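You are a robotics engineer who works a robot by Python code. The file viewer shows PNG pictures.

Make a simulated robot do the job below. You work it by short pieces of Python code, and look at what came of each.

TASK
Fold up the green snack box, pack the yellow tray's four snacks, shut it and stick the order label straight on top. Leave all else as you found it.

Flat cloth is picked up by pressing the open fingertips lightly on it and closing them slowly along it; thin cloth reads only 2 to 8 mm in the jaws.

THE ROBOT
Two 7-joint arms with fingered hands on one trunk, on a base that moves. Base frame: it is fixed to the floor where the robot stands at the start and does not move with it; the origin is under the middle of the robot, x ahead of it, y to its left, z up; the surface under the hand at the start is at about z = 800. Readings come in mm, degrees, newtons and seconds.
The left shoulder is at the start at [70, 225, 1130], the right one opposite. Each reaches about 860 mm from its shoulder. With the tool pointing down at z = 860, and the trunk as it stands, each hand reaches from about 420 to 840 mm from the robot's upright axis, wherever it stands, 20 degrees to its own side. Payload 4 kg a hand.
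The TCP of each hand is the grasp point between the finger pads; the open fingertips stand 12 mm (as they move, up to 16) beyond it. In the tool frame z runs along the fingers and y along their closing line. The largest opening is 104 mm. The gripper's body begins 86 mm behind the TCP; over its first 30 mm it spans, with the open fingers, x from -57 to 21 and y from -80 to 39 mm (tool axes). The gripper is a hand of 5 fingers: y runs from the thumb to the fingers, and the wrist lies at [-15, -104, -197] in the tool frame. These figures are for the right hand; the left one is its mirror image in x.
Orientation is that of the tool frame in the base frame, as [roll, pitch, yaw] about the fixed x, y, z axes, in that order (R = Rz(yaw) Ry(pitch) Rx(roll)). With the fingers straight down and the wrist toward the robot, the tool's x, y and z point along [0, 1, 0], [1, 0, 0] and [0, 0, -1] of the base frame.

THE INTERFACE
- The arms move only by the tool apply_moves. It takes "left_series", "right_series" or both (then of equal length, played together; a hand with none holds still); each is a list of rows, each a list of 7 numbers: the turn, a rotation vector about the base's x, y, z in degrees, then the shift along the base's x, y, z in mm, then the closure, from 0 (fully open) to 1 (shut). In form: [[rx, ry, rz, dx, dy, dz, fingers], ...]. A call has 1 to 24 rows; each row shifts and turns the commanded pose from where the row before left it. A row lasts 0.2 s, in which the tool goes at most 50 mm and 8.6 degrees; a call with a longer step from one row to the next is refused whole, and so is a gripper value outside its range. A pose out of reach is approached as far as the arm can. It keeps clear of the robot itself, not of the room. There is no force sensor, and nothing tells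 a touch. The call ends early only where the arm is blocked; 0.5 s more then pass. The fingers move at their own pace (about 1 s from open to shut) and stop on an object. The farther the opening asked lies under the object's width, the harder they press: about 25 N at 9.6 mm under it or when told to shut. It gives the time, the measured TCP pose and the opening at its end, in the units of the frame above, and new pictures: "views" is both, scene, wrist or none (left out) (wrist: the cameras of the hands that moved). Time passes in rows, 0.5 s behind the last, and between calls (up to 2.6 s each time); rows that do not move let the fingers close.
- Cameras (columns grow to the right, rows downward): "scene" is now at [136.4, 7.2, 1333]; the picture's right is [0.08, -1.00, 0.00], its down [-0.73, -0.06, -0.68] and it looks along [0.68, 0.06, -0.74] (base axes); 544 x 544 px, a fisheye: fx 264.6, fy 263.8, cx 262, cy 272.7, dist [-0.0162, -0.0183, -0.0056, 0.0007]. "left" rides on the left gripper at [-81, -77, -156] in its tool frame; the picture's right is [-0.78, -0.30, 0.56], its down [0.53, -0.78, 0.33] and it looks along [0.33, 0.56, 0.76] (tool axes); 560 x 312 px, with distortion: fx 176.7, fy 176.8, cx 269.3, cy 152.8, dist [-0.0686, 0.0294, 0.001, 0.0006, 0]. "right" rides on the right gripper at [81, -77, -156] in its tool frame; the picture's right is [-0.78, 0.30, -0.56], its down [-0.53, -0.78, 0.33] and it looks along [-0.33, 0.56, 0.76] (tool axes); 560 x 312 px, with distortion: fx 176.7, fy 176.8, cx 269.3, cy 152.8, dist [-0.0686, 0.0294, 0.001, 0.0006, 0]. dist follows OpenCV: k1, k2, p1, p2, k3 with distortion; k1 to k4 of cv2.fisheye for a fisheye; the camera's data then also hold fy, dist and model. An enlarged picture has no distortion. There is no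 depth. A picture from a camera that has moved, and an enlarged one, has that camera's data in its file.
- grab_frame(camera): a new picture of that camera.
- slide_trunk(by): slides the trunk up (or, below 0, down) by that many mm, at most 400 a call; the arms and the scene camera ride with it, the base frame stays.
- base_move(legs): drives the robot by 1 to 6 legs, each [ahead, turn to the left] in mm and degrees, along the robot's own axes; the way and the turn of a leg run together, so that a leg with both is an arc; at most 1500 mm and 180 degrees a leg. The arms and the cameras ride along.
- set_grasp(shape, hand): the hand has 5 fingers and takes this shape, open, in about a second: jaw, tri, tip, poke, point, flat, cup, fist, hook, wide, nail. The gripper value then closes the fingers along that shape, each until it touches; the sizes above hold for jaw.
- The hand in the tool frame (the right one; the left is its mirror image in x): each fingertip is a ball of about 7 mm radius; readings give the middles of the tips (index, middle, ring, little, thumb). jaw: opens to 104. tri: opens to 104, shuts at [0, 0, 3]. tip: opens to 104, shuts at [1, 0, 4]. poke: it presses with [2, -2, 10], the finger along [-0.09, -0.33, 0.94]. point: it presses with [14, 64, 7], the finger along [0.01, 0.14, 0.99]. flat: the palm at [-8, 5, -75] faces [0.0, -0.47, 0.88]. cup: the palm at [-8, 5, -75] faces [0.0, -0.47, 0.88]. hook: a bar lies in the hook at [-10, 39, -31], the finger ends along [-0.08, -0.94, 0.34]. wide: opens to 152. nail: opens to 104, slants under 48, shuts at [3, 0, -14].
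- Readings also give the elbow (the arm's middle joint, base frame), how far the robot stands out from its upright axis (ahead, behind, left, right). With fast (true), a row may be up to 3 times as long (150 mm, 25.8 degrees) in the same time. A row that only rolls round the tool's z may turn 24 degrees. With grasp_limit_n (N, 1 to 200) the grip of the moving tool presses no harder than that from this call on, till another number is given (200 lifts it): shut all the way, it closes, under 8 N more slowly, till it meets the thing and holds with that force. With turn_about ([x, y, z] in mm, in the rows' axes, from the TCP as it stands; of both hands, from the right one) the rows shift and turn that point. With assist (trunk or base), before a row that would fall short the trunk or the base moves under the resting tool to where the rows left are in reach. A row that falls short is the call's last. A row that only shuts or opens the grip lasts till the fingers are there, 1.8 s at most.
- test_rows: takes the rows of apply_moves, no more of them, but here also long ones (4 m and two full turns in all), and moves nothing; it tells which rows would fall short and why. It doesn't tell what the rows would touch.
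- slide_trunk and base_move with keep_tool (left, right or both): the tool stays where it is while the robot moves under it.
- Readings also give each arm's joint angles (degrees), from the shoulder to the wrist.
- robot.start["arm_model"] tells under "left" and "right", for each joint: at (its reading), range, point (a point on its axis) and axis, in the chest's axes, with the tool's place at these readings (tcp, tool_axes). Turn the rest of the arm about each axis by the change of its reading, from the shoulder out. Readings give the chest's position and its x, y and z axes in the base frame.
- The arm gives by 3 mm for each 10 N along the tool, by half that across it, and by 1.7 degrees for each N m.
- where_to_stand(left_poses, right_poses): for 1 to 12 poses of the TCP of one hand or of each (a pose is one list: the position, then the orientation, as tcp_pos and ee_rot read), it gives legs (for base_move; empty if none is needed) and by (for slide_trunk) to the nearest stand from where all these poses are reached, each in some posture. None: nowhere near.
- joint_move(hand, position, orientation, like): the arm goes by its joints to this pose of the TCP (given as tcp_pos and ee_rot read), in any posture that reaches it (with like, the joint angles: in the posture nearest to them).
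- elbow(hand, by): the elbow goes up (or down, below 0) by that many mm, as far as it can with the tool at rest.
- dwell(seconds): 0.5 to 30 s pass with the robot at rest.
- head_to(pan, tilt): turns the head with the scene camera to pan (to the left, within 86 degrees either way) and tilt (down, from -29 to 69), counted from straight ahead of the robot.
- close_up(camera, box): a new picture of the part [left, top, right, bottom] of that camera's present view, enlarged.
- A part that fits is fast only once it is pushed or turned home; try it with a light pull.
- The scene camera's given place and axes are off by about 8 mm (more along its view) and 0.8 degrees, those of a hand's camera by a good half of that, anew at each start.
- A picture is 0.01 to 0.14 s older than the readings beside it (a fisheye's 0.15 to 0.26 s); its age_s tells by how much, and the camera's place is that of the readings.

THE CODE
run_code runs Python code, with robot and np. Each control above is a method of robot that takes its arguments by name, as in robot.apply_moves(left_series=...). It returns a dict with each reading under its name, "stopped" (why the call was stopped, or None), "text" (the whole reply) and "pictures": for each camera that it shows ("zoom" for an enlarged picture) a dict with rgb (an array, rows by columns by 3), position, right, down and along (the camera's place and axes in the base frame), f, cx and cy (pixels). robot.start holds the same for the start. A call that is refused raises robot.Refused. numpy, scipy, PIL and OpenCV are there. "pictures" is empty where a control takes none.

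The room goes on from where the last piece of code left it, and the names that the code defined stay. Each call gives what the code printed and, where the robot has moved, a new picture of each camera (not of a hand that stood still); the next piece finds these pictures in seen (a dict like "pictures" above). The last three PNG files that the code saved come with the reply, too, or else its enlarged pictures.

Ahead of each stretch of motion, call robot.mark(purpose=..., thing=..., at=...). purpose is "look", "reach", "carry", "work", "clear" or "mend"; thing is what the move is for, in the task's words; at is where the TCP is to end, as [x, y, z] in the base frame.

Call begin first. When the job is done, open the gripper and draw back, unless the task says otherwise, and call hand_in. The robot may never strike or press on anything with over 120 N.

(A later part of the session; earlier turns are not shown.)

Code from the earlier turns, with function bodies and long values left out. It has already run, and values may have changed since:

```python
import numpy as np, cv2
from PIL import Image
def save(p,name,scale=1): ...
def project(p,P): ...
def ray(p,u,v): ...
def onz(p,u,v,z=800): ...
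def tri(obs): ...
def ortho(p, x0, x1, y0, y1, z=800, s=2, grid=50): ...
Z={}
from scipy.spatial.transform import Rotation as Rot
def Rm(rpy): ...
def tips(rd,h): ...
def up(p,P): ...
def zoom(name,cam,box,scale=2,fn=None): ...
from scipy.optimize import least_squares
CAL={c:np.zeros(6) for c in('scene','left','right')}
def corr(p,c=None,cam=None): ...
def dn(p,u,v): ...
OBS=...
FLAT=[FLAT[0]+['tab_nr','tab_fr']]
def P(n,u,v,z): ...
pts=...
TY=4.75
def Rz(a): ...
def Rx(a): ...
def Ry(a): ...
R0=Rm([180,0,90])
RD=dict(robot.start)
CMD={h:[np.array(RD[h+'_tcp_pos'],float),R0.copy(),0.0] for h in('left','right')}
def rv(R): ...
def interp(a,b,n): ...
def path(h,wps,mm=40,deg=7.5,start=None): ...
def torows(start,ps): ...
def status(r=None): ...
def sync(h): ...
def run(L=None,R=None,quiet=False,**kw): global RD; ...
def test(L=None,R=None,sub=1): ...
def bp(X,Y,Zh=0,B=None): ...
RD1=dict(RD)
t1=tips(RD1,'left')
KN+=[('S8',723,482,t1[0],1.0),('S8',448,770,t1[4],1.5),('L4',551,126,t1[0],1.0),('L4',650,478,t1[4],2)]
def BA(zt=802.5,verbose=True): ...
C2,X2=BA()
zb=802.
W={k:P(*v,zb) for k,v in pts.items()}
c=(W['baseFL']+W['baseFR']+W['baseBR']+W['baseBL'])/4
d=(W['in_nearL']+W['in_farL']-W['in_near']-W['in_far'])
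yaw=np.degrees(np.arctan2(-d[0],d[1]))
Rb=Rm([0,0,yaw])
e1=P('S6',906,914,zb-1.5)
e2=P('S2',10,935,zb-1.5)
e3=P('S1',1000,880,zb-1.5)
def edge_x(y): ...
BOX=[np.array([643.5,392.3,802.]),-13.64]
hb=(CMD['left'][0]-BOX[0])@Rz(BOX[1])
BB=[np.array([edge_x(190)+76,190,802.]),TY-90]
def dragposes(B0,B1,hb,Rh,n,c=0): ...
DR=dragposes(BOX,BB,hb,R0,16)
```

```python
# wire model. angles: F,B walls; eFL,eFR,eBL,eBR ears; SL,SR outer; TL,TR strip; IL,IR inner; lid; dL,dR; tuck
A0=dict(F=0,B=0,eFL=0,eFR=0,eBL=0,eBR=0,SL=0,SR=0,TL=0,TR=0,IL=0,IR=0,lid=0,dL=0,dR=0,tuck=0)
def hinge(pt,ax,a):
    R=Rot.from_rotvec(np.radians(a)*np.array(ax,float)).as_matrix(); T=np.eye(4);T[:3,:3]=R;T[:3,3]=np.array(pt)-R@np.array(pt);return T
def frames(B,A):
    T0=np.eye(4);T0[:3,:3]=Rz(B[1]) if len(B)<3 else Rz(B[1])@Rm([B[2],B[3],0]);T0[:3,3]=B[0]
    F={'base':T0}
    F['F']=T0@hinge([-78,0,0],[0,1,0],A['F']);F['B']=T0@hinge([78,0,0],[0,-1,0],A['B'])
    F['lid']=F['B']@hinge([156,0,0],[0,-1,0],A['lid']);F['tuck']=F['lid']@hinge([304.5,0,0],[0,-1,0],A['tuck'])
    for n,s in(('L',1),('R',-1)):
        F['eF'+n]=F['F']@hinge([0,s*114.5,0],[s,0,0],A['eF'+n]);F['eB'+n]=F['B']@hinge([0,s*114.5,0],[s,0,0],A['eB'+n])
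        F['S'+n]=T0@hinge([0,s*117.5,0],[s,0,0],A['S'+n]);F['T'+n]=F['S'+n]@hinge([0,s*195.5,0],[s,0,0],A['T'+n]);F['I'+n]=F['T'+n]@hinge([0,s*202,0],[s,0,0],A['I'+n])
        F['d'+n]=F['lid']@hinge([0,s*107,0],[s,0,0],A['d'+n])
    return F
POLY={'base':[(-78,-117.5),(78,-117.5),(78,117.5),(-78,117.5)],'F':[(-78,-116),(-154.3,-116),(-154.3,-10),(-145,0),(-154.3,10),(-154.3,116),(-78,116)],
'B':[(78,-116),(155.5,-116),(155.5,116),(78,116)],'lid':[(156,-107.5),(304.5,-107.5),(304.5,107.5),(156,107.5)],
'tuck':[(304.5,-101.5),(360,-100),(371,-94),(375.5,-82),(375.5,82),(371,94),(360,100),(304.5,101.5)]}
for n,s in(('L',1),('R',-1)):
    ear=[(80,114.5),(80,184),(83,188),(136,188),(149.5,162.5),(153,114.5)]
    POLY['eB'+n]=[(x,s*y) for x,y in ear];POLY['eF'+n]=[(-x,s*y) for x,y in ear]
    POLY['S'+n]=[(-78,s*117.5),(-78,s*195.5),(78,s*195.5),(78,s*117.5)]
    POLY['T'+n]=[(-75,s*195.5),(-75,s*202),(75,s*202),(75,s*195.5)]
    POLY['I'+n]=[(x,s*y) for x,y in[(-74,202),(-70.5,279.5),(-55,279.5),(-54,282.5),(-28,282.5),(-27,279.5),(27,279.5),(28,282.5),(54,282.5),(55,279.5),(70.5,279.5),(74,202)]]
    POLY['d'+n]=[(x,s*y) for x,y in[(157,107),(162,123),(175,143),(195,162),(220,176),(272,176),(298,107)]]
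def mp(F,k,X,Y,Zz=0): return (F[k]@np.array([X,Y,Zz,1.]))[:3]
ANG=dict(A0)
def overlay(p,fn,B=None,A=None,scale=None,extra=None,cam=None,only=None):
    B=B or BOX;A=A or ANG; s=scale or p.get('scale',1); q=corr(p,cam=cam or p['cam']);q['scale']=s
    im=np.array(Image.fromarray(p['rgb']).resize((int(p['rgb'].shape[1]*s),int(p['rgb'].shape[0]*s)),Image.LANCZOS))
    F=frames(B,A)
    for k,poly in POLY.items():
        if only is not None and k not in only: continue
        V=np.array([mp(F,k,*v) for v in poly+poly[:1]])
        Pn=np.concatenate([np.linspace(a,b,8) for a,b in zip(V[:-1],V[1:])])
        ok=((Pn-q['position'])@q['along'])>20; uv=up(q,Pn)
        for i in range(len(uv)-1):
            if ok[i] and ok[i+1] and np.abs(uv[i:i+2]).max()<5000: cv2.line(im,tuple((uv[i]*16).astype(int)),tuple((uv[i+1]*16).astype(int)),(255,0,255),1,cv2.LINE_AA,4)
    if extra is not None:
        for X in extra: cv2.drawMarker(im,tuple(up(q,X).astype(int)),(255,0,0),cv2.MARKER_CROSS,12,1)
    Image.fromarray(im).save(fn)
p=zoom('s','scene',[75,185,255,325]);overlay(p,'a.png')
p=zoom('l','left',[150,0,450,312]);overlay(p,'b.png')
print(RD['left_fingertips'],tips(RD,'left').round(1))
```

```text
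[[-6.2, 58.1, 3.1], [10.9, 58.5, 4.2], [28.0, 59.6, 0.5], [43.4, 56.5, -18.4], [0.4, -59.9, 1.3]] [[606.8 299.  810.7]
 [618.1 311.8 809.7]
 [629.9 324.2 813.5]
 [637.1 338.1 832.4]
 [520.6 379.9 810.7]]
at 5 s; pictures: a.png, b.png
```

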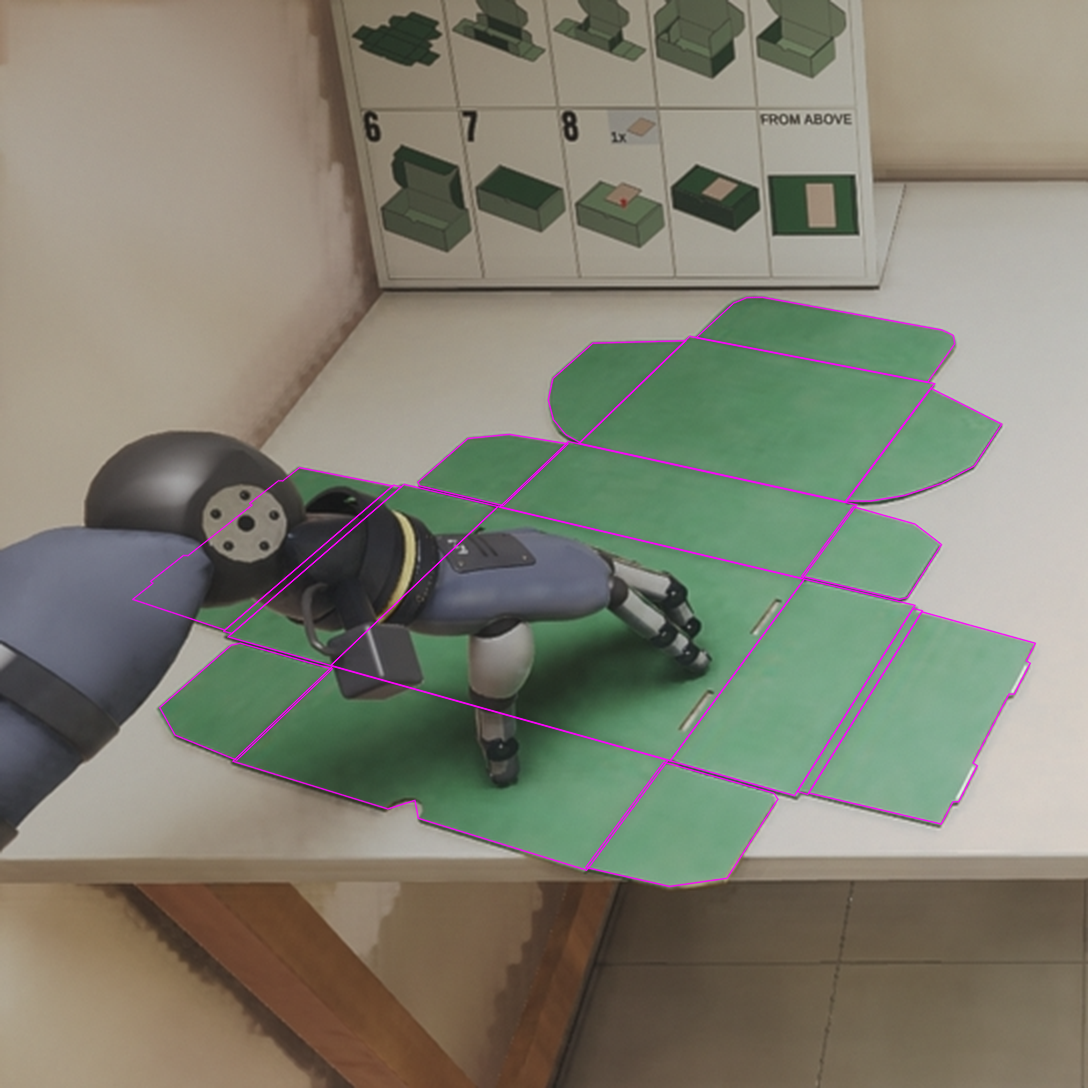

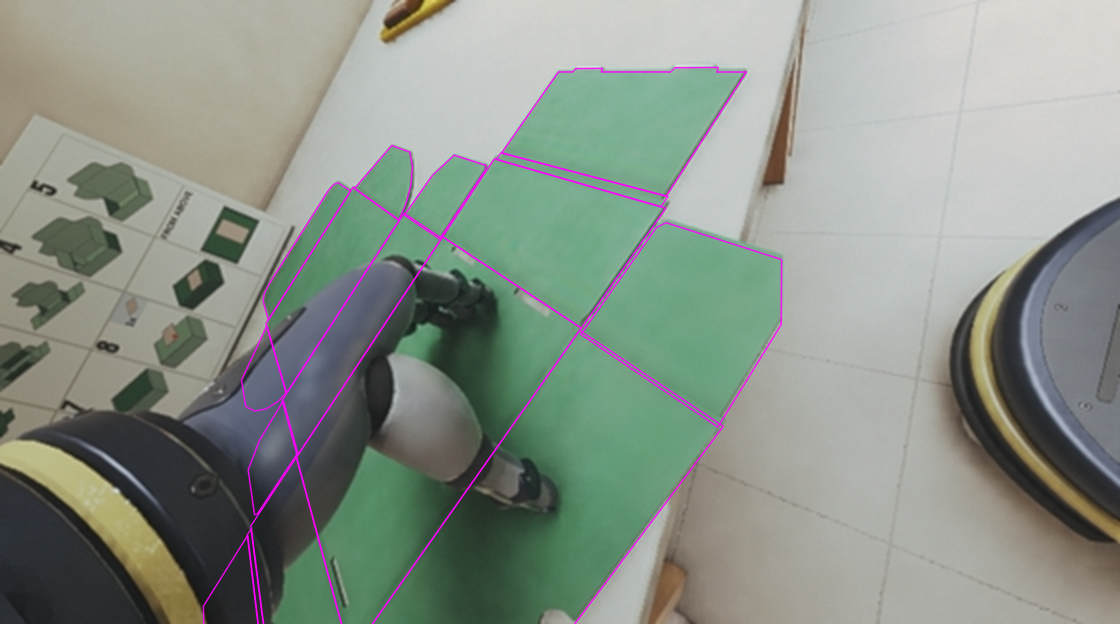

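```python
def Rh(yaw,pitch=0,roll=0):
    # pitch: 0 = fingers down, 90 = fingers level ahead (palm down); roll about the tool z
    return Rz(yaw)@Ry(-pitch)@R0@Rz(roll)
pe=np.array([467.5,268,801.]); Rp=Rh(28,87)
pre=pe-Rp[:,2]*45
Rp1=path('right',[([430,60,900],Rh(18,60),0.4,45),(pre,Rp,0.7,40)])
print(len(Rp1))
r=test(R=Rp1+path('right',[(pe,None,1),(pe+[-40,-20,4],None,1),([400,-30,805],Rh(46,87),1)],start=Rp1[-1]))
```

```text
15
right hand would fall short: row 7, 8, 9, 10, 11, 12, 13, 14, 15, 16, 17, 18, 19, 20, 21, 22, 23, 24 (row 7: joint 3, 5 at its end (1 is at the shoulder); short by 8.0 mm and 2.0 degrees; another posture of the arm reaches the last pose; with assist the robot looks for a place from which the rows are in reach)
right fingertips at the last pose, as now bent (base frame): [[399.0, -22.0, 864.0], [412.0, -33.0, 865.0], [422.0, -48.0, 866.0], [419.0, -72.0, 865.0], [399.0, -31.0, 748.0]]
at 5 s; pictures: scene
```

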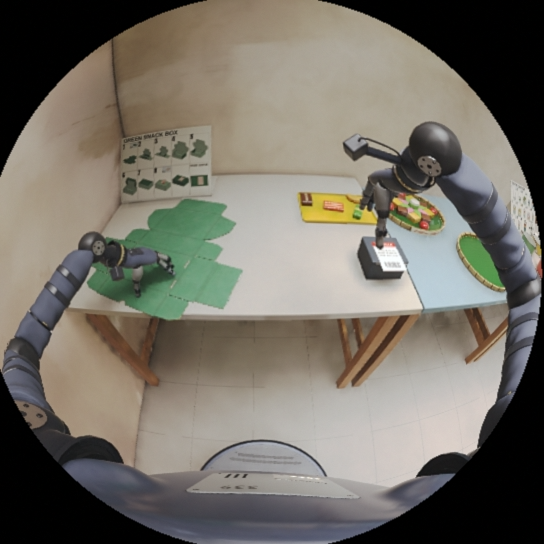

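```python
AM=robot.start['arm_model']
def fk(h,q,chest=None):
    m=AM[h]; T=np.eye(4); pts_=[]
    for i in range(7):
        ax=np.array(m['axis'][i]);ax=ax/np.linalg.norm(ax)
        pts_.append((T@np.r_[m['point'][i],1])[:3])
        T=T@hinge(m['point'][i],ax,q[i]-m['at'][i])
    c=np.array(RD['chest position'] if chest is None else chest[0]); A=np.array(RD['chest axes']).T if chest is None else chest[1]
    p=c+A@(T@np.r_[m['tcp'],1])[:3]; R=A@T[:3,:3]@np.array(m['tool_axes']).T
    return p,R,[c+A@x for x in pts_]
for h in('left','right'):
    p,R,J=fk(h,RD[h+'_joint angles']);print(p.round(1),RD[h+'_tcp_pos'],rv(R@Rm(RD[h+'_ee_rot']).T).round(1),J[3].round(),J[5].round())
def ik(h,p,R,q0,chest=None,w=0.02,qref=None):
    rg=np.array(AM[h]['range']);qref=np.array(q0 if qref is None else qref,float)
    def f(q):
        a,b,_=fk(h,q,chest); return np.r_[a-p,rv(b@R.T)*4,w*(q-qref)]
    s=least_squares(f,np.clip(q0,rg[:,0]+1,rg[:,1]-1),bounds=(rg[:,0],rg[:,1]))
    return s.x,np.linalg.norm(s.fun[:6])
def ikall(h,p,R,chest=None):
    for q0 in([30,40,-30,90,60,-50,0],[30,40,-30,90,-120,50,-170],[30,40,-30,90,-60,-50,0],[30,40,-30,90,0,50,0],[30,40,-30,90,120,50,0],[30,40,-30,90,0,50,120],[30,40,-30,90,0,50,-120]):
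        q,e=ik(h,np.array(p,float),R,q0,chest); print(q.round(),round(e,1),fk(h,q,chest)[2][3].round())
ikall('right',pe,Rp);print();ikall('right',[400,-30,805],Rh(46,87));print();ikall('left',[420,150,805],Rh(5,87))
```

```text
[567.  341.9 813.1] [566.2, 341.1, 812.9] [0.1 0.  0. ] [193. 495. 984.] [ 494.  421. 1009.]
[ 535.6 -164.4 1066.3] [535.6, -163.2, 1066.7] [-0.  -0.   0.1] [ 327. -433. 1117.] [ 431. -179. 1263.]
[ 15. -23. -58.  40.  30.  65. -33.] 0.1 [157. -81. 847.]
[  27.  -23.  -53.   20. -164.  -74. -172.] 110.8 [214. -81. 871.]
[  29.  -19.  -92.   40. -107.  -76.  138.] 0.1 [217. -96. 864.]
[ 15. -23. -58.  40.  30.  65. -33.] 0.1 [157. -81. 847.]
[ 26. -20. -84.  40.  64.  73. -41.] 0.0 [204. -96. 858.]
[ 15. -23. -58.  40.  30.  65. -33.] 0.1 [157. -81. 847.]
[ 15. -23. -58.  40.  30.  65. -33.] 0.0 [157. -81. 847.]

[  0.  33. -53.  94.  25.  57.  -4.] 0.0 [  84. -394.  847.]
[  -3.   31.  -46.   93. -164.  -55. -172.] 17.7 [  69. -382.  841.]
[-14.  18. -27.  94.  -9.  54.  21.] 0.0 [  12. -320.  820.]
[ -6.  29. -43.  94.  13.  54.   5.] 0.0 [  55. -372.  836.]
[ 17.  40. -78.  94.  45.  66. -18.] 0.0 [ 151. -420.  877.]
[-18.   9. -16.  94. -25.  57.  34.] 0.0 [ -10. -272.  814.]
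[ 10.  38. -68.  94.  38.  62. -13.] 0.0 [ 125. -413.  865.]

[-23.  11. -25.  98.  30.  60. -36.] 0.0 [-41. 279. 824.]
[ -25.   11.  -10.   95. -164.  -56. -172.] 106.4 [-48. 282. 828.]
[   7.   36.  -74.   98. -109.  -91.  119.] 0.0 [111. 402. 855.]
[-26.   4. -17.  98.  19.  57. -27.] 0.0 [-56. 240. 826.]
[ -5.  31. -57.  98.  61.  80. -56.] 0.0 [ 57. 380. 840.]
[-28. -23.   8.  98. -24.  58.   7.] 0.0 [-55.  99. 853.]
[-13.  25. -44.  98.  51.  72. -51.] 0.0 [ 17. 352. 831.]
at 5 s; pictures: none, as the robot has not moved
```

```python
pe=np.array([467.5,268,801.]); Rp=Rh(-18,87)
pre=pe-Rp[:,2]*45
Lp1=path('left',[([555,338,835],Rh(-38,6),0.1,45),([450,305,870],Rh(-28,50),0.45,45),([415,287,830],Rh(-20,78),0.65,45),(pre,Rp,0.7,30)])
print(len(Lp1))
r=test(L=Lp1+path('left',[(pe,None,1),(pe+[-40,-20,4],None,1),([425,-20,805],Rh(0,87),1)],start=Lp1[-1]))
def simq(h,ps,q=None,w=0.05,chest=None,show=True):
    q=np.array(RD[h+'_joint angles'] if q is None else q,float);out=[]
    for i,x in enumerate(ps):
        q,e=ik(h,x[0],x[1],q,chest,w=w);out.append(q)
        if show: print(i,q.round(),round(e,1),fk(h,q,chest)[2][3].round())
    return out
_=simq('left',Lp1)
```

```text
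14
left hand would fall short: row 21, 22, 23, 24 (row 21: the arm would meet the robot's body; short by 17.0 mm and 1.0 degrees; another posture of the arm reaches the last pose; with assist the robot looks for a place from which the rows are in reach)
left fingertips at the last pose, as now bent (base frame): [[430.0, -26.0, 863.0], [431.0, -9.0, 863.0], [427.0, 8.0, 865.0], [408.0, 23.0, 863.0], [422.0, -20.0, 745.0]]
0 [ 29.  61. -29.  96.  81. -56. -23.] 0.0 [168. 509. 994.]
1 [ 20.  66. -24. 102.  84. -46. -22.] 0.0 [ 136.  523. 1004.]
2 [  9.  71. -19. 107.  87. -34. -23.] 0.0 [ 108.  534. 1021.]
3 [ -4.  75. -12. 112.  92. -21. -26.] 0.1 [  84.  542. 1040.]
4 [-20.  70.   2. 115.  95. -16. -33.] 0.1 [  52.  536. 1021.]
5 [-27.  60.  12. 118. 100. -17. -44.] 0.1 [ 15. 513. 979.]
6 [-29.  48.  17. 120. 105. -21. -57.] 0.1 [-19. 474. 933.]
7 [-30.  36.  21. 121. 111. -26. -68.] 0.0 [-45. 426. 896.]
8 [-29.  23.  23. 119. 117. -34. -83.] 0.0 [-58. 361. 858.]
9 [-27.  12.  26. 115. 123. -41. -96.] 0.0 [-60. 302. 837.]
10 [ -25.    4.   28.  111.  129.  -49. -107.] 0.0 [-55. 255. 827.]
11 [ -24.   -3.   30.  106.  134.  -58. -116.] 0.0 [-45. 219. 822.]
12 [ -20.   -5.   31.   99.  137.  -63. -122.] 0.0 [-28. 206. 816.]
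13 [ -17.   -7.   32.   92.  140.  -69. -127.] 0.0 [ -9. 198. 811.]
at 5 s; pictures: scene
```

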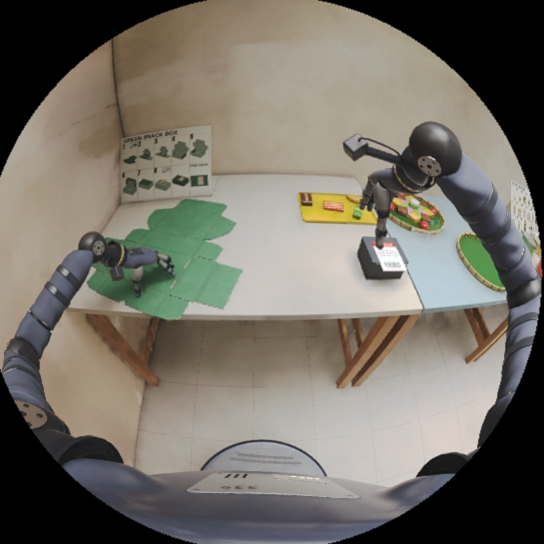

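```python
Rp=Rh(-24,86); pre=pe-Rp[:,2]*42
Lp1=path('left',[([555,338,835],Rh(-38,6),0.1,45),([455,305,870],Rh(-30,50),0.45,45),([420,288,830],Rh(-25,78),0.65,45),(pre,Rp,0.7,30)])
r=test(L=Lp1+path('left',[(pe,None,1),(pe+[-40,-20,4],None,1),([430,30,805],Rh(-10,86),1)],start=Lp1[-1]))
robot.mark(purpose='mend',thing='green snack box',at=pre.round().tolist())
run(L=Lp1); print(RD['left_fingertips'],tips(RD,'left').round(1),RD['stands out'])
p=zoom('l','left',[150,30,450,250]);overlay(p,'a.png',extra=tips(RD,'left'))
p=zoom('s','scene',[110,260,220,370]);overlay(p,'b.png',extra=tips(RD,'left'))
```

```text
left hand would fall short: row 22, 23 (row 22: the arm would meet the robot's body; short by 9.0 mm and 1.0 degrees; another posture of the arm reaches the last pose; with assist the robot looks for a place from which the rows are in reach)
left fingertips at the last pose, as now bent (base frame): [[435.0, 23.0, 862.0], [439.0, 40.0, 862.0], [438.0, 57.0, 865.0], [421.0, 75.0, 863.0], [426.0, 31.0, 745.0]]
left tcp [429.2 285.  805.4] err [-0.  -0.   1.5] rot err [-0.  -0.3  0.4] w 31.7 elbow [-6.9, 232.2, 810.9] q [-16.8, -0.2, 28.3, 90.5, 142.5, -69.4, -124.3]
right tcp [ 536.1 -163.2 1066.4] err [1.  0.4 1.3] rot err [ 0.   0.  -0.1] w 103.3 elbow [326.3, -432.8, 1117.5] q [84.7, 41.8, -57.9, 112.9, -117.8, 101.9, -120.8]
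[[-5.6, 21.1, 4.9], [10.8, 21.7, 2.4], [26.7, 23.3, -0.4], [42.9, 24.9, -11.5], [0.3, -21.6, 0.9]] [[432.7 277.3 826.1]
 [437.  293.3 826.9]
 [440.9 309.  828.7]
 [437.3 328.2 831.1]
 [428.9 285.5 783.8]] [611.0, 270.0, 442.0, 509.0]
at 8 s; pictures: scene, left, a.png, b.png
```

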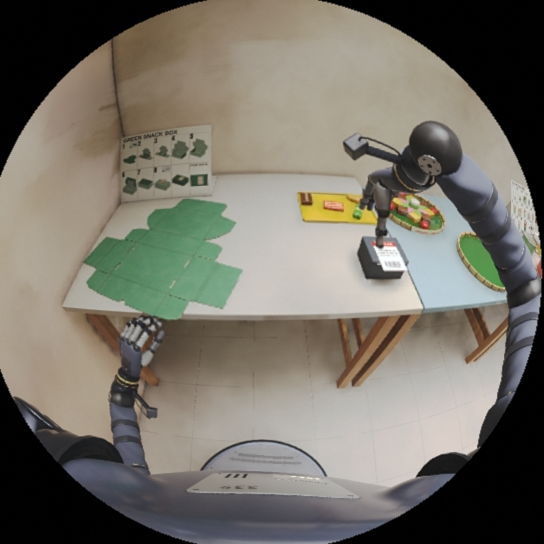

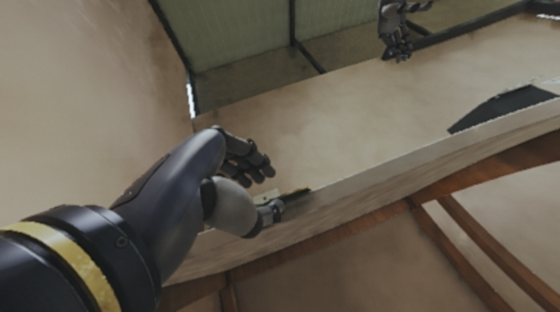

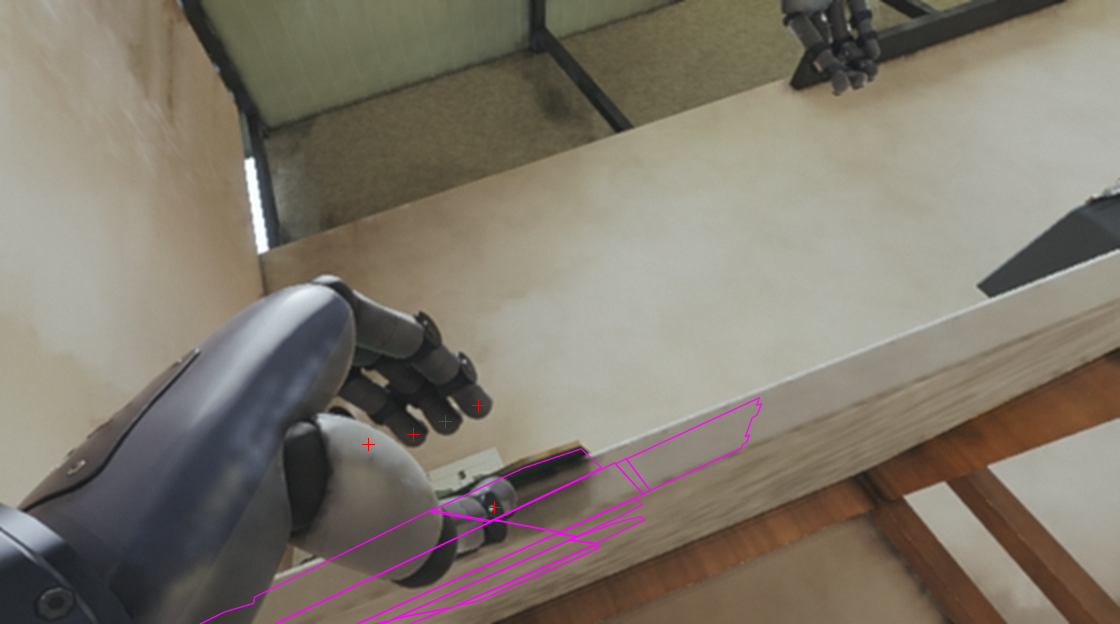

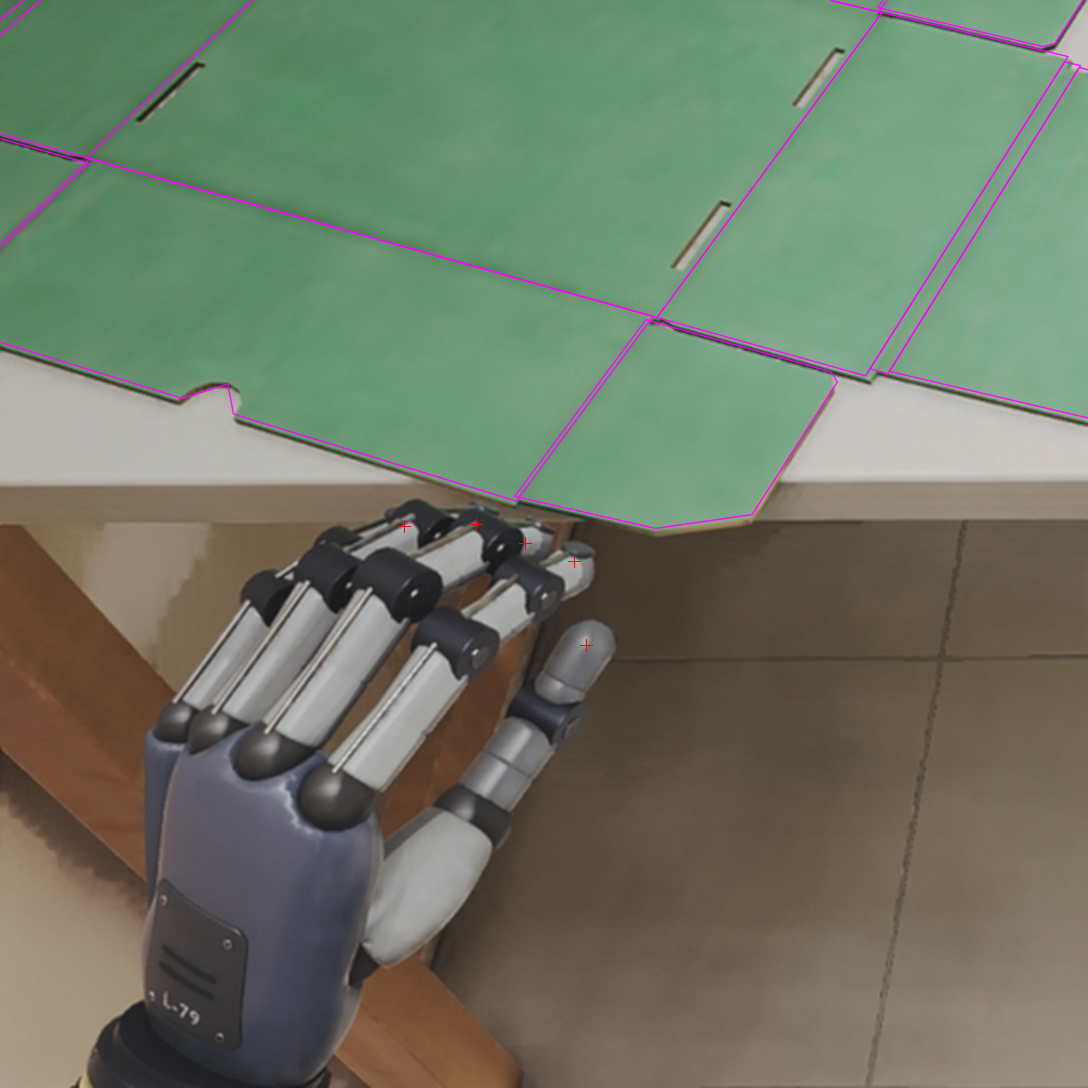

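```python
pe=np.array([468.5,268,800.5])
robot.mark(purpose='reach',thing='green snack box',at=pe.tolist())
run(L=path('left',[(pe,None,0.72,15),(None,None,1.0),(None,None,1.0)])); print(RD['left_fingertips'],tips(RD,'left').round(1))
p=zoom('l','left',[220,130,350,250]);overlay(p,'a.png',extra=tips(RD,'left'),only=['eFR','F'])
p=zoom('s','scene',[130,270,220,360]);overlay(p,'b.png',extra=tips(RD,'left'))
```

```text
left tcp [468.  267.3 801.1] err [-0.5 -0.7  0.6] rot err [ 0.3 -0.3  0.3] w 0.3 elbow [23.8, 228.1, 801.5] q [-11.2, -1.1, 26.2, 87.0, 139.5, -67.3, -125.7]
right tcp [ 535.9 -163.5 1066.4] err [0.8 0.1 1.3] rot err [ 0.   0.  -0.1] w 103.3 elbow [326.3, -432.8, 1117.5] q [84.7, 41.8, -57.9, 112.9, -117.9, 101.9, -120.7]
[[-3.7, 5.8, 2.8], [10.7, 5.7, 4.1], [26.4, 6.5, -0.4], [43.4, 5.0, -12.5], [1.0, -6.5, 1.9]] [[469.4 262.6 806.7]
 [476.4 275.3 806.6]
 [478.6 291.4 807.8]
 [474.3 311.9 807.2]
 [469.8 267.7 794.5]]
at 11 s; pictures: scene, left, a.png, b.png
```

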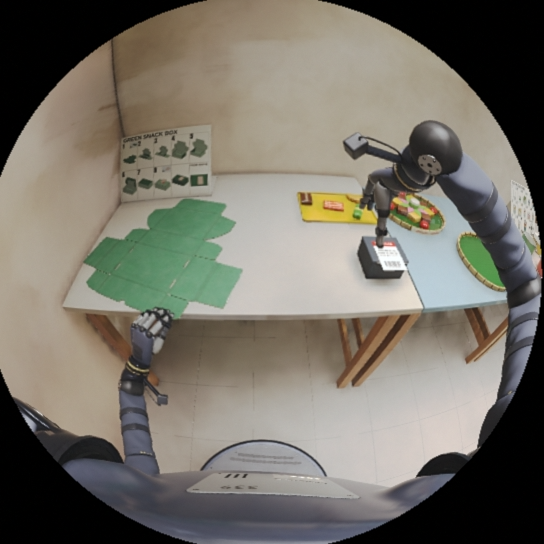

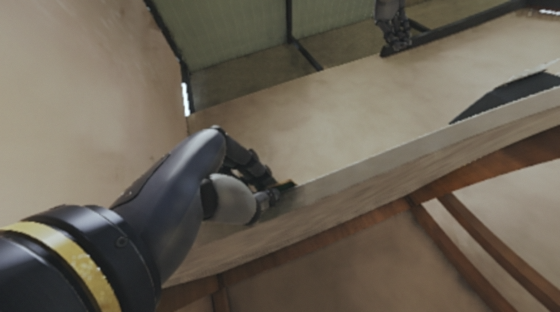

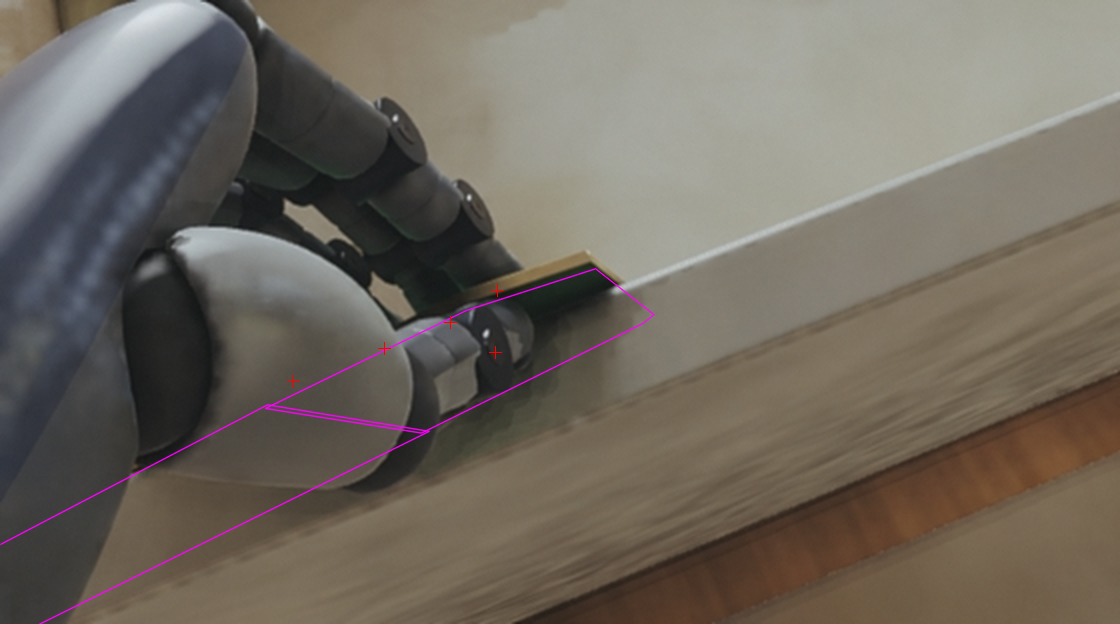

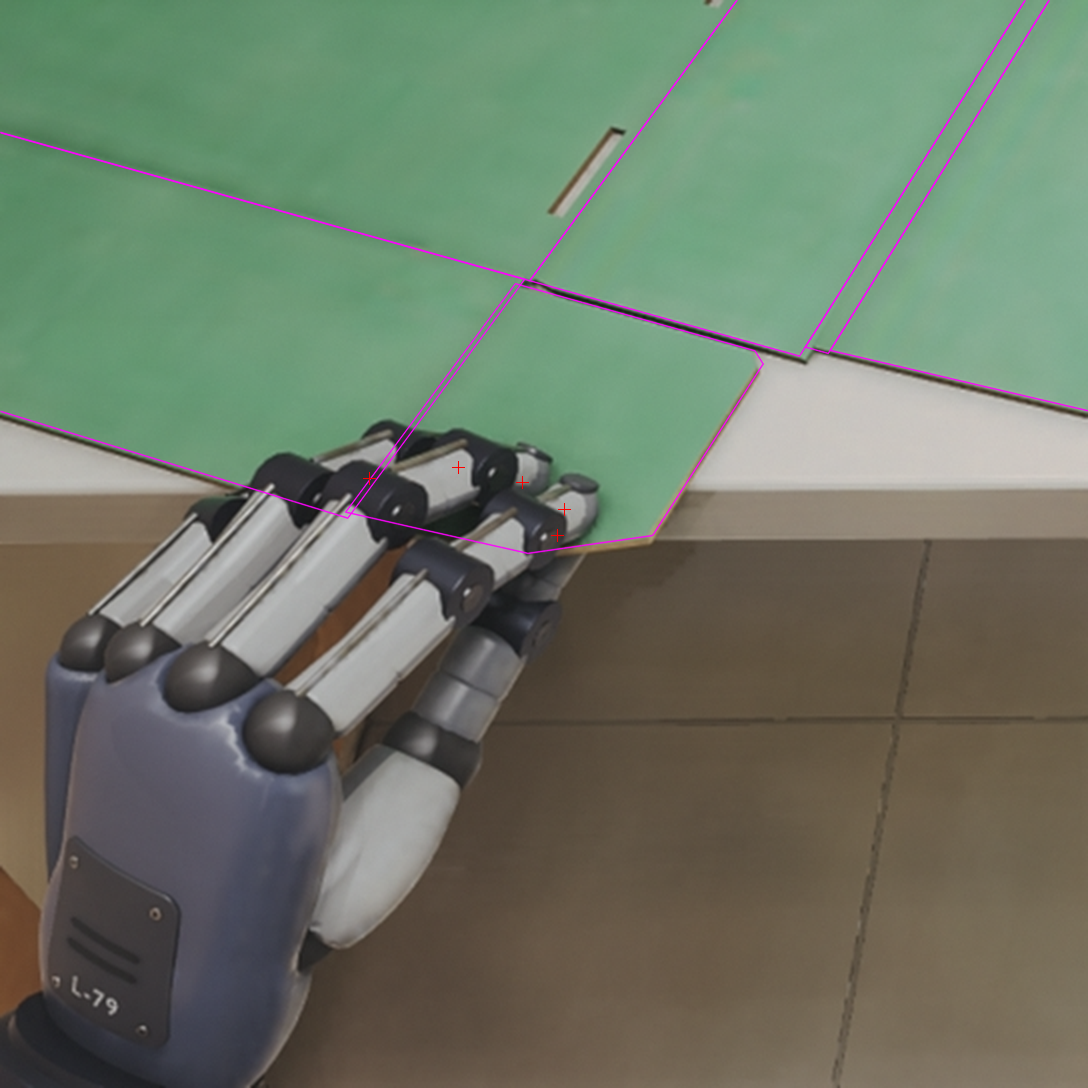

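```python
robot.mark(purpose='carry',thing='green snack box',at=[437,150,804])
Lp=path('left',[([455,258,804],Rh(-24,86),1,12),([440,225,804],Rh(-22,86),1,22),([437,150,804],Rh(-15,86),1,25)])
test(L=Lp)
run(L=Lp); print(RD['left_fingertips'])
p=zoom('s','scene',[85,175,305,375]);overlay(p,'b.png')
```

```text
every row is in reach
left fingertips at the last pose, as now bent (base frame): [[438.0, 146.0, 810.0], [442.0, 158.0, 810.0], [443.0, 176.0, 810.0], [436.0, 195.0, 810.0], [437.0, 150.0, 798.0]]
left tcp [435.9 148.5 805.7] err [-1.1 -1.5  1.7] rot err [ 0.4 -0.1 -0.1] w 0.0 elbow [-43.1, 194.7, 822.0] q [-24.3, -5.1, 3.5, 98.0, 156.1, -53.0, -156.7]
right tcp [ 536.  -163.2 1066.6] err [0.9 0.4 1.5] rot err [ 0.   0.  -0.1] w 103.3 elbow [326.3, -432.8, 1117.5] q [84.7, 41.8, -57.9, 112.9, -117.9, 101.9, -120.7]
[[-7.7, 5.8, 3.7], [8.8, 4.3, 2.7], [27.6, 4.2, -0.3], [41.3, 1.3, -12.6], [-1.3, -5.9, 2.1]]
at 13 s; pictures: scene, left, b.png
```

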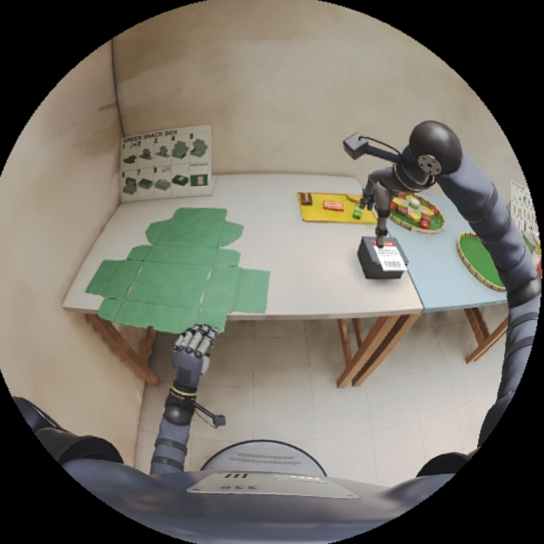

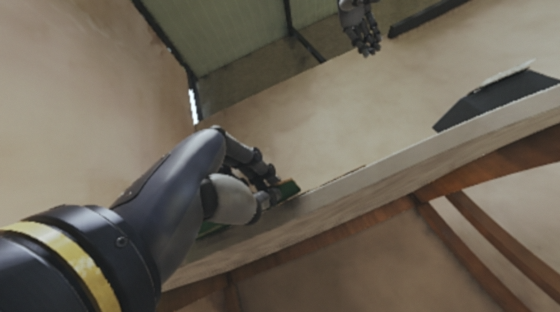

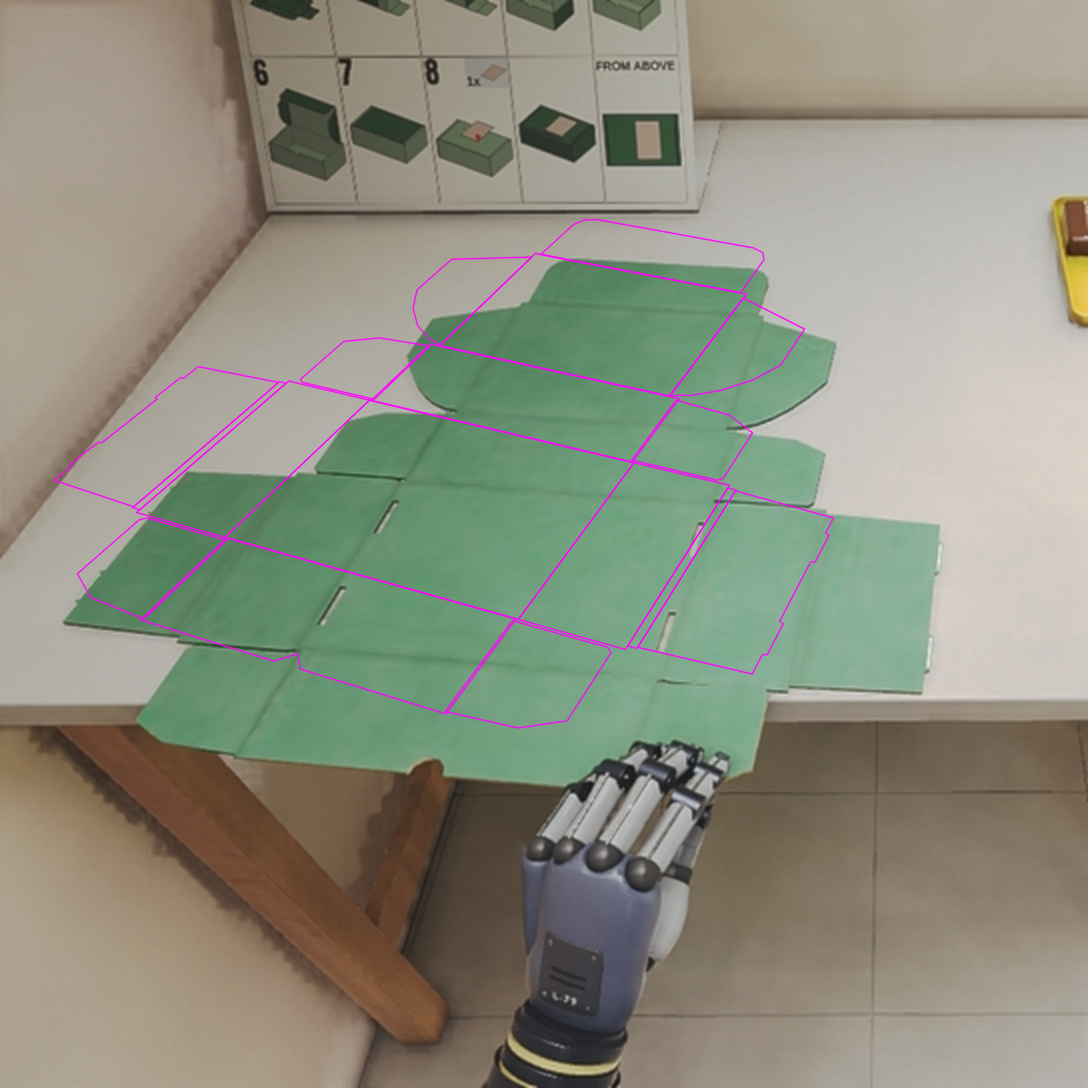

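```python
def fit(obs,free=(),pose=True,tilt=False,commit=True):
    # obs: (picture name, u, v, panel, X, Y)
    global BOX,ANG
    groups=[f if isinstance(f,tuple) else (f,) for f in free]
    Pc={n:corr(Z[n]) for n in set(o[0] for o in obs)}
    def un(x):
        B=[np.array([x[0],x[1],x[3] if tilt else BOX[0][2]]),x[2]]+([x[4],x[5]] if tilt else []) if pose else BOX
        A=dict(ANG)
        for g,v in zip(groups,x[6:]):
            for k in g: A[k]=v
        return B,A
    x0=np.r_[BOX[0][:2],BOX[1],BOX[0][2],0,0,[ANG[g[0]] for g in groups]]
    def f(x):
        B,A=un(x);F=frames(B,A);r=[(x-x0)*0.003]
        for n,u,v,k,X,Y in obs:
            p=Pc[n];Q=mp(F,k,X,Y); r.append((project(p,Q)-dn(p,u,v))/p['f']*np.linalg.norm(Q-p['position']))
        return np.concatenate(r)
    s=least_squares(f,x0,loss='soft_l1',f_scale=1.5);B,A=un(s.x)
    print('box',np.round(B[0],1),np.round(B[1:],1),{k:round(A[k],1) for g in groups for k in g},'res',np.linalg.norm(s.fun[len(x0):].reshape(-1,2),axis=1).round(1))
    if commit: BOX=B;ANG=A
    return B,A
fit([('s',64,622,'IL',-70.5,279.5),('s',187,472,'IL',70.5,279.5),('s',939,525,'IR',70.5,-279.5),('s',922,691,'IR',-70.5,-279.5),('s',835,342,'dR',272,-176),('s',137,719,'eFL',-136,188)])
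TH={'left':np.array([0.2,-59,2.3]),'right':np.array([0.2,-59,2.3])}
def arcpt(k,X,Y,off,A):
    a=dict(ANG);a.update(A);return mp(frames(BOX,a),k,X,Y,off)
by=BOX[1]
def front_arc(angs):
    out=[]
    for a in angs:
        pit=np.interp(a,[-10,0,45,90,135],[80,78,55,30,15]); R=Rh(by-12,pit)
        t=arcpt('F',-136,50,-9.5,{'F':a}); out.append([t-R@TH['left'],R,0.0])
    return out
FA=front_arc(np.arange(-10,131,10))
Lp=path('left',[(None,None,0.7),([428,175,806],Rh(-15,85),0.5,30),(FA[0][0]+[-6,-30,-6],FA[0][1],0,40),(FA[0][0],None,0,30)])
Rr=Rh(by+62,0); pr=bp(5,-72,6.5)
Rp_=path('right',[(pr+[-5,-25,70],Rr,0.3,45),(pr+[0,0,20],None,0.3,30),(pr,None,0.3,8)])
print(len(Lp),len(Rp_),pr)
test(L=Lp,R=Rp_);test(L=Lp+FA)
_=simq('right',Rp_[::2]);_=simq('left',(Lp+FA)[::2])
```

```text
box [580.4 309.1 802. ] [-1.1] {} res [0.4 0.1 0.9 0.3 0.6 0.6]
8 15 [584.02474763 237.00189705 808.5       ]
right hand would fall short: row 10, 11, 12 (row 10: joint 7 at its end (1 is at the shoulder); short by 5.0 mm and 1.0 degrees; another posture of the arm reaches the last pose; with assist the robot looks for a place from which the rows are in reach)
left fingertips at the last pose, as now bent (base frame): [[456.0, 351.0, 847.0], [461.0, 368.0, 845.0], [460.0, 386.0, 845.0], [451.0, 403.0, 845.0], [455.0, 358.0, 835.0]]
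right fingertips at the last pose, as now bent (base frame): [[607.0, 290.0, 806.0], [622.0, 283.0, 805.0], [637.0, 275.0, 809.0], [649.0, 266.0, 828.0], [555.0, 185.0, 807.0]]
every row is in reach
left fingertips at the last pose, as now bent (base frame): [[591.0, 338.0, 870.0], [594.0, 355.0, 869.0], [596.0, 373.0, 874.0], [594.0, 387.0, 885.0], [581.0, 346.0, 868.0]]
0 [  83.   38.  -60.  112. -120.   98. -123.] 0.0 [ 340. -413. 1107.]
1 [  80.   29.  -64.  107. -123.   90. -129.] 0.0 [ 363. -371. 1088.]
2 [  78.   20.  -68.   99. -124.   82. -138.] 0.0 [ 380. -321. 1071.]
3 [  76.   10.  -71.   86. -124.   73. -150.] 0.0 [ 389. -263. 1056.]
4 [  74.   -2.  -73.   69. -119.   64. -167.] 0.0 [ 387. -193. 1046.]
5 [  87.  -11. -102.   54.  -91.   42. -172.] 6.9 [ 388. -142. 1108.]
6 [  85.  -15. -107.   49.  -90.   37. -172.] 11.2 [ 382. -124. 1095.]
7 [  84.  -15. -108.   48.  -90.   36. -172.] 12.0 [ 380. -121. 1089.]
0 [ -24.   -5.    4.   98.  156.  -53. -157.] 0.0 [-47. 196. 822.]
1 [ -26.    1.    9.  101.  159.  -50. -150.] 0.0 [-56. 235. 824.]
2 [ -25.   10.   15.  102.  163.  -46. -143.] 0.0 [-51. 285. 828.]
3 [ -24.   15.   19.  100.  164.  -45. -138.] 0.0 [-41. 318. 833.]
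4 [ -23.   17.   21.   99.  164.  -46. -136.] 0.0 [-37. 326. 834.]
5 [ -27.   22.   20.  107.  163.  -33. -131.] 0.0 [-52. 355. 851.]
6 [ -30.   34.   18.  116.  164.  -15. -125.] 0.0 [-51. 413. 886.]
7 [ -31.   50.   15.  121.  164.    1. -114.] 0.0 [-23. 480. 941.]
8 [-29.  72.   8. 121. 164.  15. -96.] 0.1 [  40.  540. 1035.]
9 [-49.  99.  21. 118. 164.  21. -72.] 0.1 [ 128.  549. 1157.]
10 [-46. 115.  14. 112. 164.  19. -58.] 0.1 [ 186.  522. 1216.]
11 [-49. 127.  12. 105. 164.  15. -46.] 0.0 [ 235.  485. 1248.]
at 13 s; pictures: scene
```

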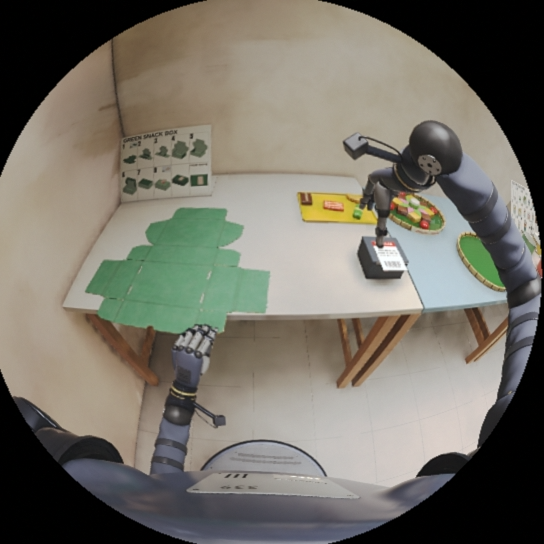

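```python
for yw,xx,yy in[(-32,432,-20),(-40,430,-40),(-28,440,0)]:
    Lp=path('left',[([xx,yy,804],Rh(yw,86),1,22)])
    test(L=Lp); _=simq('left',Lp[::3]+Lp[-1:])
```

```text
every row is in reach
left fingertips at the last pose, as now bent (base frame): [[429.0, -28.0, 810.0], [439.0, -14.0, 809.0], [445.0, 4.0, 808.0], [442.0, 22.0, 807.0], [431.0, -22.0, 798.0]]
0 [ -24.   -5.    1.   97.  155.  -53. -157.] 0.0 [-45. 194. 821.]
1 [ -22.   -6.   -5.   96.  152.  -53. -157.] 0.0 [-38. 186. 819.]
2 [ -20.   -8.  -11.   92.  148.  -52. -157.] 0.0 [-24. 176. 816.]
3 [ -19.   -8.  -13.   91.  147.  -52. -157.] 0.0 [-18. 172. 815.]
every row is in reach
left fingertips at the last pose, as now bent (base frame): [[426.0, -48.0, 810.0], [438.0, -36.0, 809.0], [445.0, -19.0, 808.0], [445.0, 0.0, 807.0], [428.0, -42.0, 798.0]]
0 [ -24.   -5.    1.   97.  155.  -53. -156.] 0.0 [-45. 197. 821.]
1 [ -22.   -4.   -5.   95.  152.  -53. -154.] 0.0 [-34. 198. 817.]
2 [ -18.   -4.  -12.   92.  148.  -52. -153.] 0.0 [-16. 196. 812.]
3 [ -15.   -5.  -16.   89.  146.  -52. -151.] 0.0 [  1. 192. 808.]
every row is in reach
left fingertips at the last pose, as now bent (base frame): [[438.0, -8.0, 810.0], [446.0, 6.0, 809.0], [450.0, 24.0, 808.0], [446.0, 42.0, 807.0], [439.0, -2.0, 798.0]]
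0 [ -24.   -6.    1.   97.  155.  -53. -157.] 0.0 [-45. 192. 821.]
1 [ -22.   -7.   -5.   95.  152.  -52. -158.] 0.0 [-35. 180. 819.]
2 [ -19.   -9.  -10.   92.  148.  -52. -158.] 0.0 [-20. 167. 817.]
3 [ -19.   -9.  -10.   92.  148.  -52. -158.] 0.0 [-20. 167. 817.]
at 13 s; pictures: scene
```

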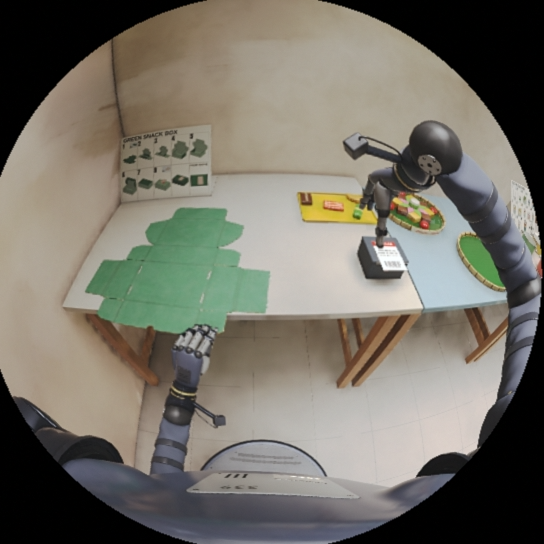

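```python
robot.mark(purpose='carry',thing='green snack box',at=[425,-40,804])
Lp=path('left',[([425,-40,804],Rh(-38,86),1,24)])
run(L=Lp); print(RD['left_fingertips'])
p=zoom('s','scene',[115,180,345,380]);overlay(p,'b.png',only=[])
```

```text
left tcp [422.1 -42.4 804.8] err [-2.9 -2.4  0.8] rot err [ 0.1 -0.1  0.3] w 0.0 elbow [-4.2, 206.4, 806.2] q [-16.1, -1.8, -21.1, 90.3, 154.6, -49.4, -159.5]
right tcp [ 536.1 -163.  1066.4] err [1.  0.6 1.3] rot err [ 0.   0.  -0.1] w 103.3 elbow [326.3, -432.8, 1117.5] q [84.6, 41.8, -57.9, 112.9, -117.9, 101.9, -120.7]
[[-7.7, 5.8, 3.7], [11.3, 4.2, 3.4], [26.7, 5.3, -1.2], [41.3, 1.3, -12.6], [-1.0, -5.6, 2.3]]
at 15 s; pictures: scene, left, b.png
```

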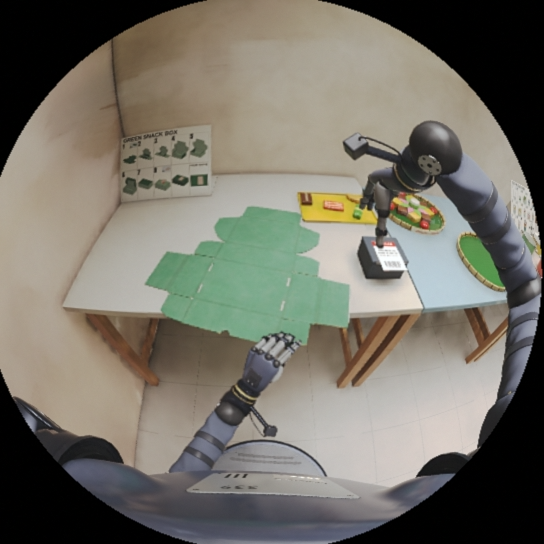

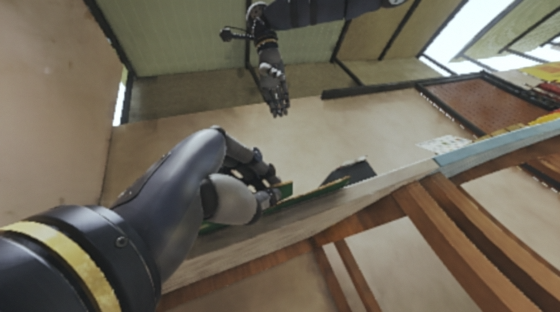

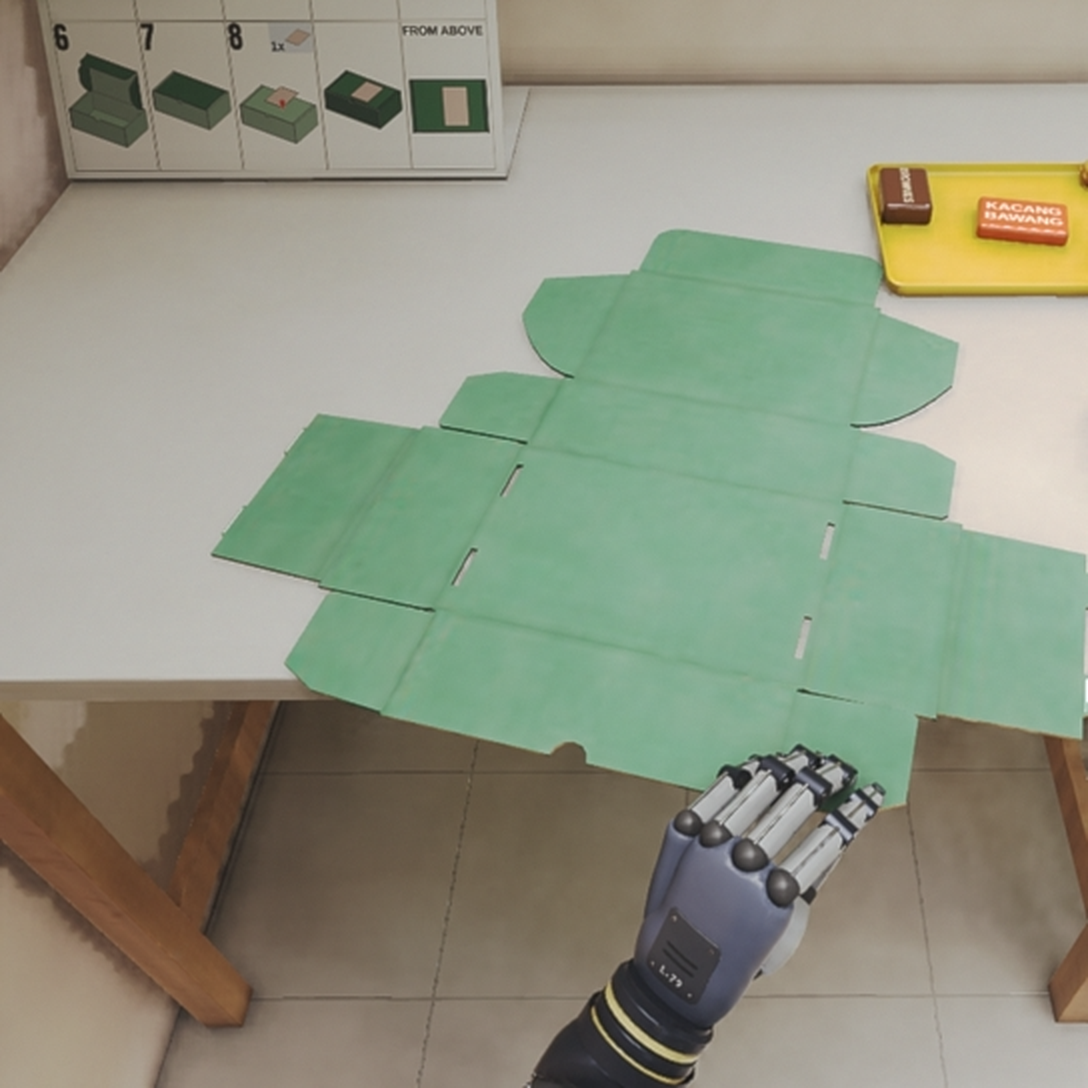

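```python
fit([('s',212,554,'IL',-70.5,279.5),('s',318,414,'IL',70.5,279.5),('s',1083,737,'IR',-70.5,-279.5),('s',958,343,'dR',272,-176),('s',543,279,'dL',272,176),('s',286,663,'eFL',-136,188)])
p=zoom('t','scene',[275,175,385,250]);overlay(p,'a.png')
a=ortho(corr(Z['S5']),850,1120,-380,30,z=808,s=2);b=ortho(corr(p),850,1120,-380,30,z=808,s=2)
Image.fromarray(np.vstack([a,b])).save('b.png')
```

```text
box [589.5  93.5 802. ] [-9.7] {} res [0.5 0.5 0.7 0.6 1.2 0.7]
at 15 s; pictures: a.png, b.png
```

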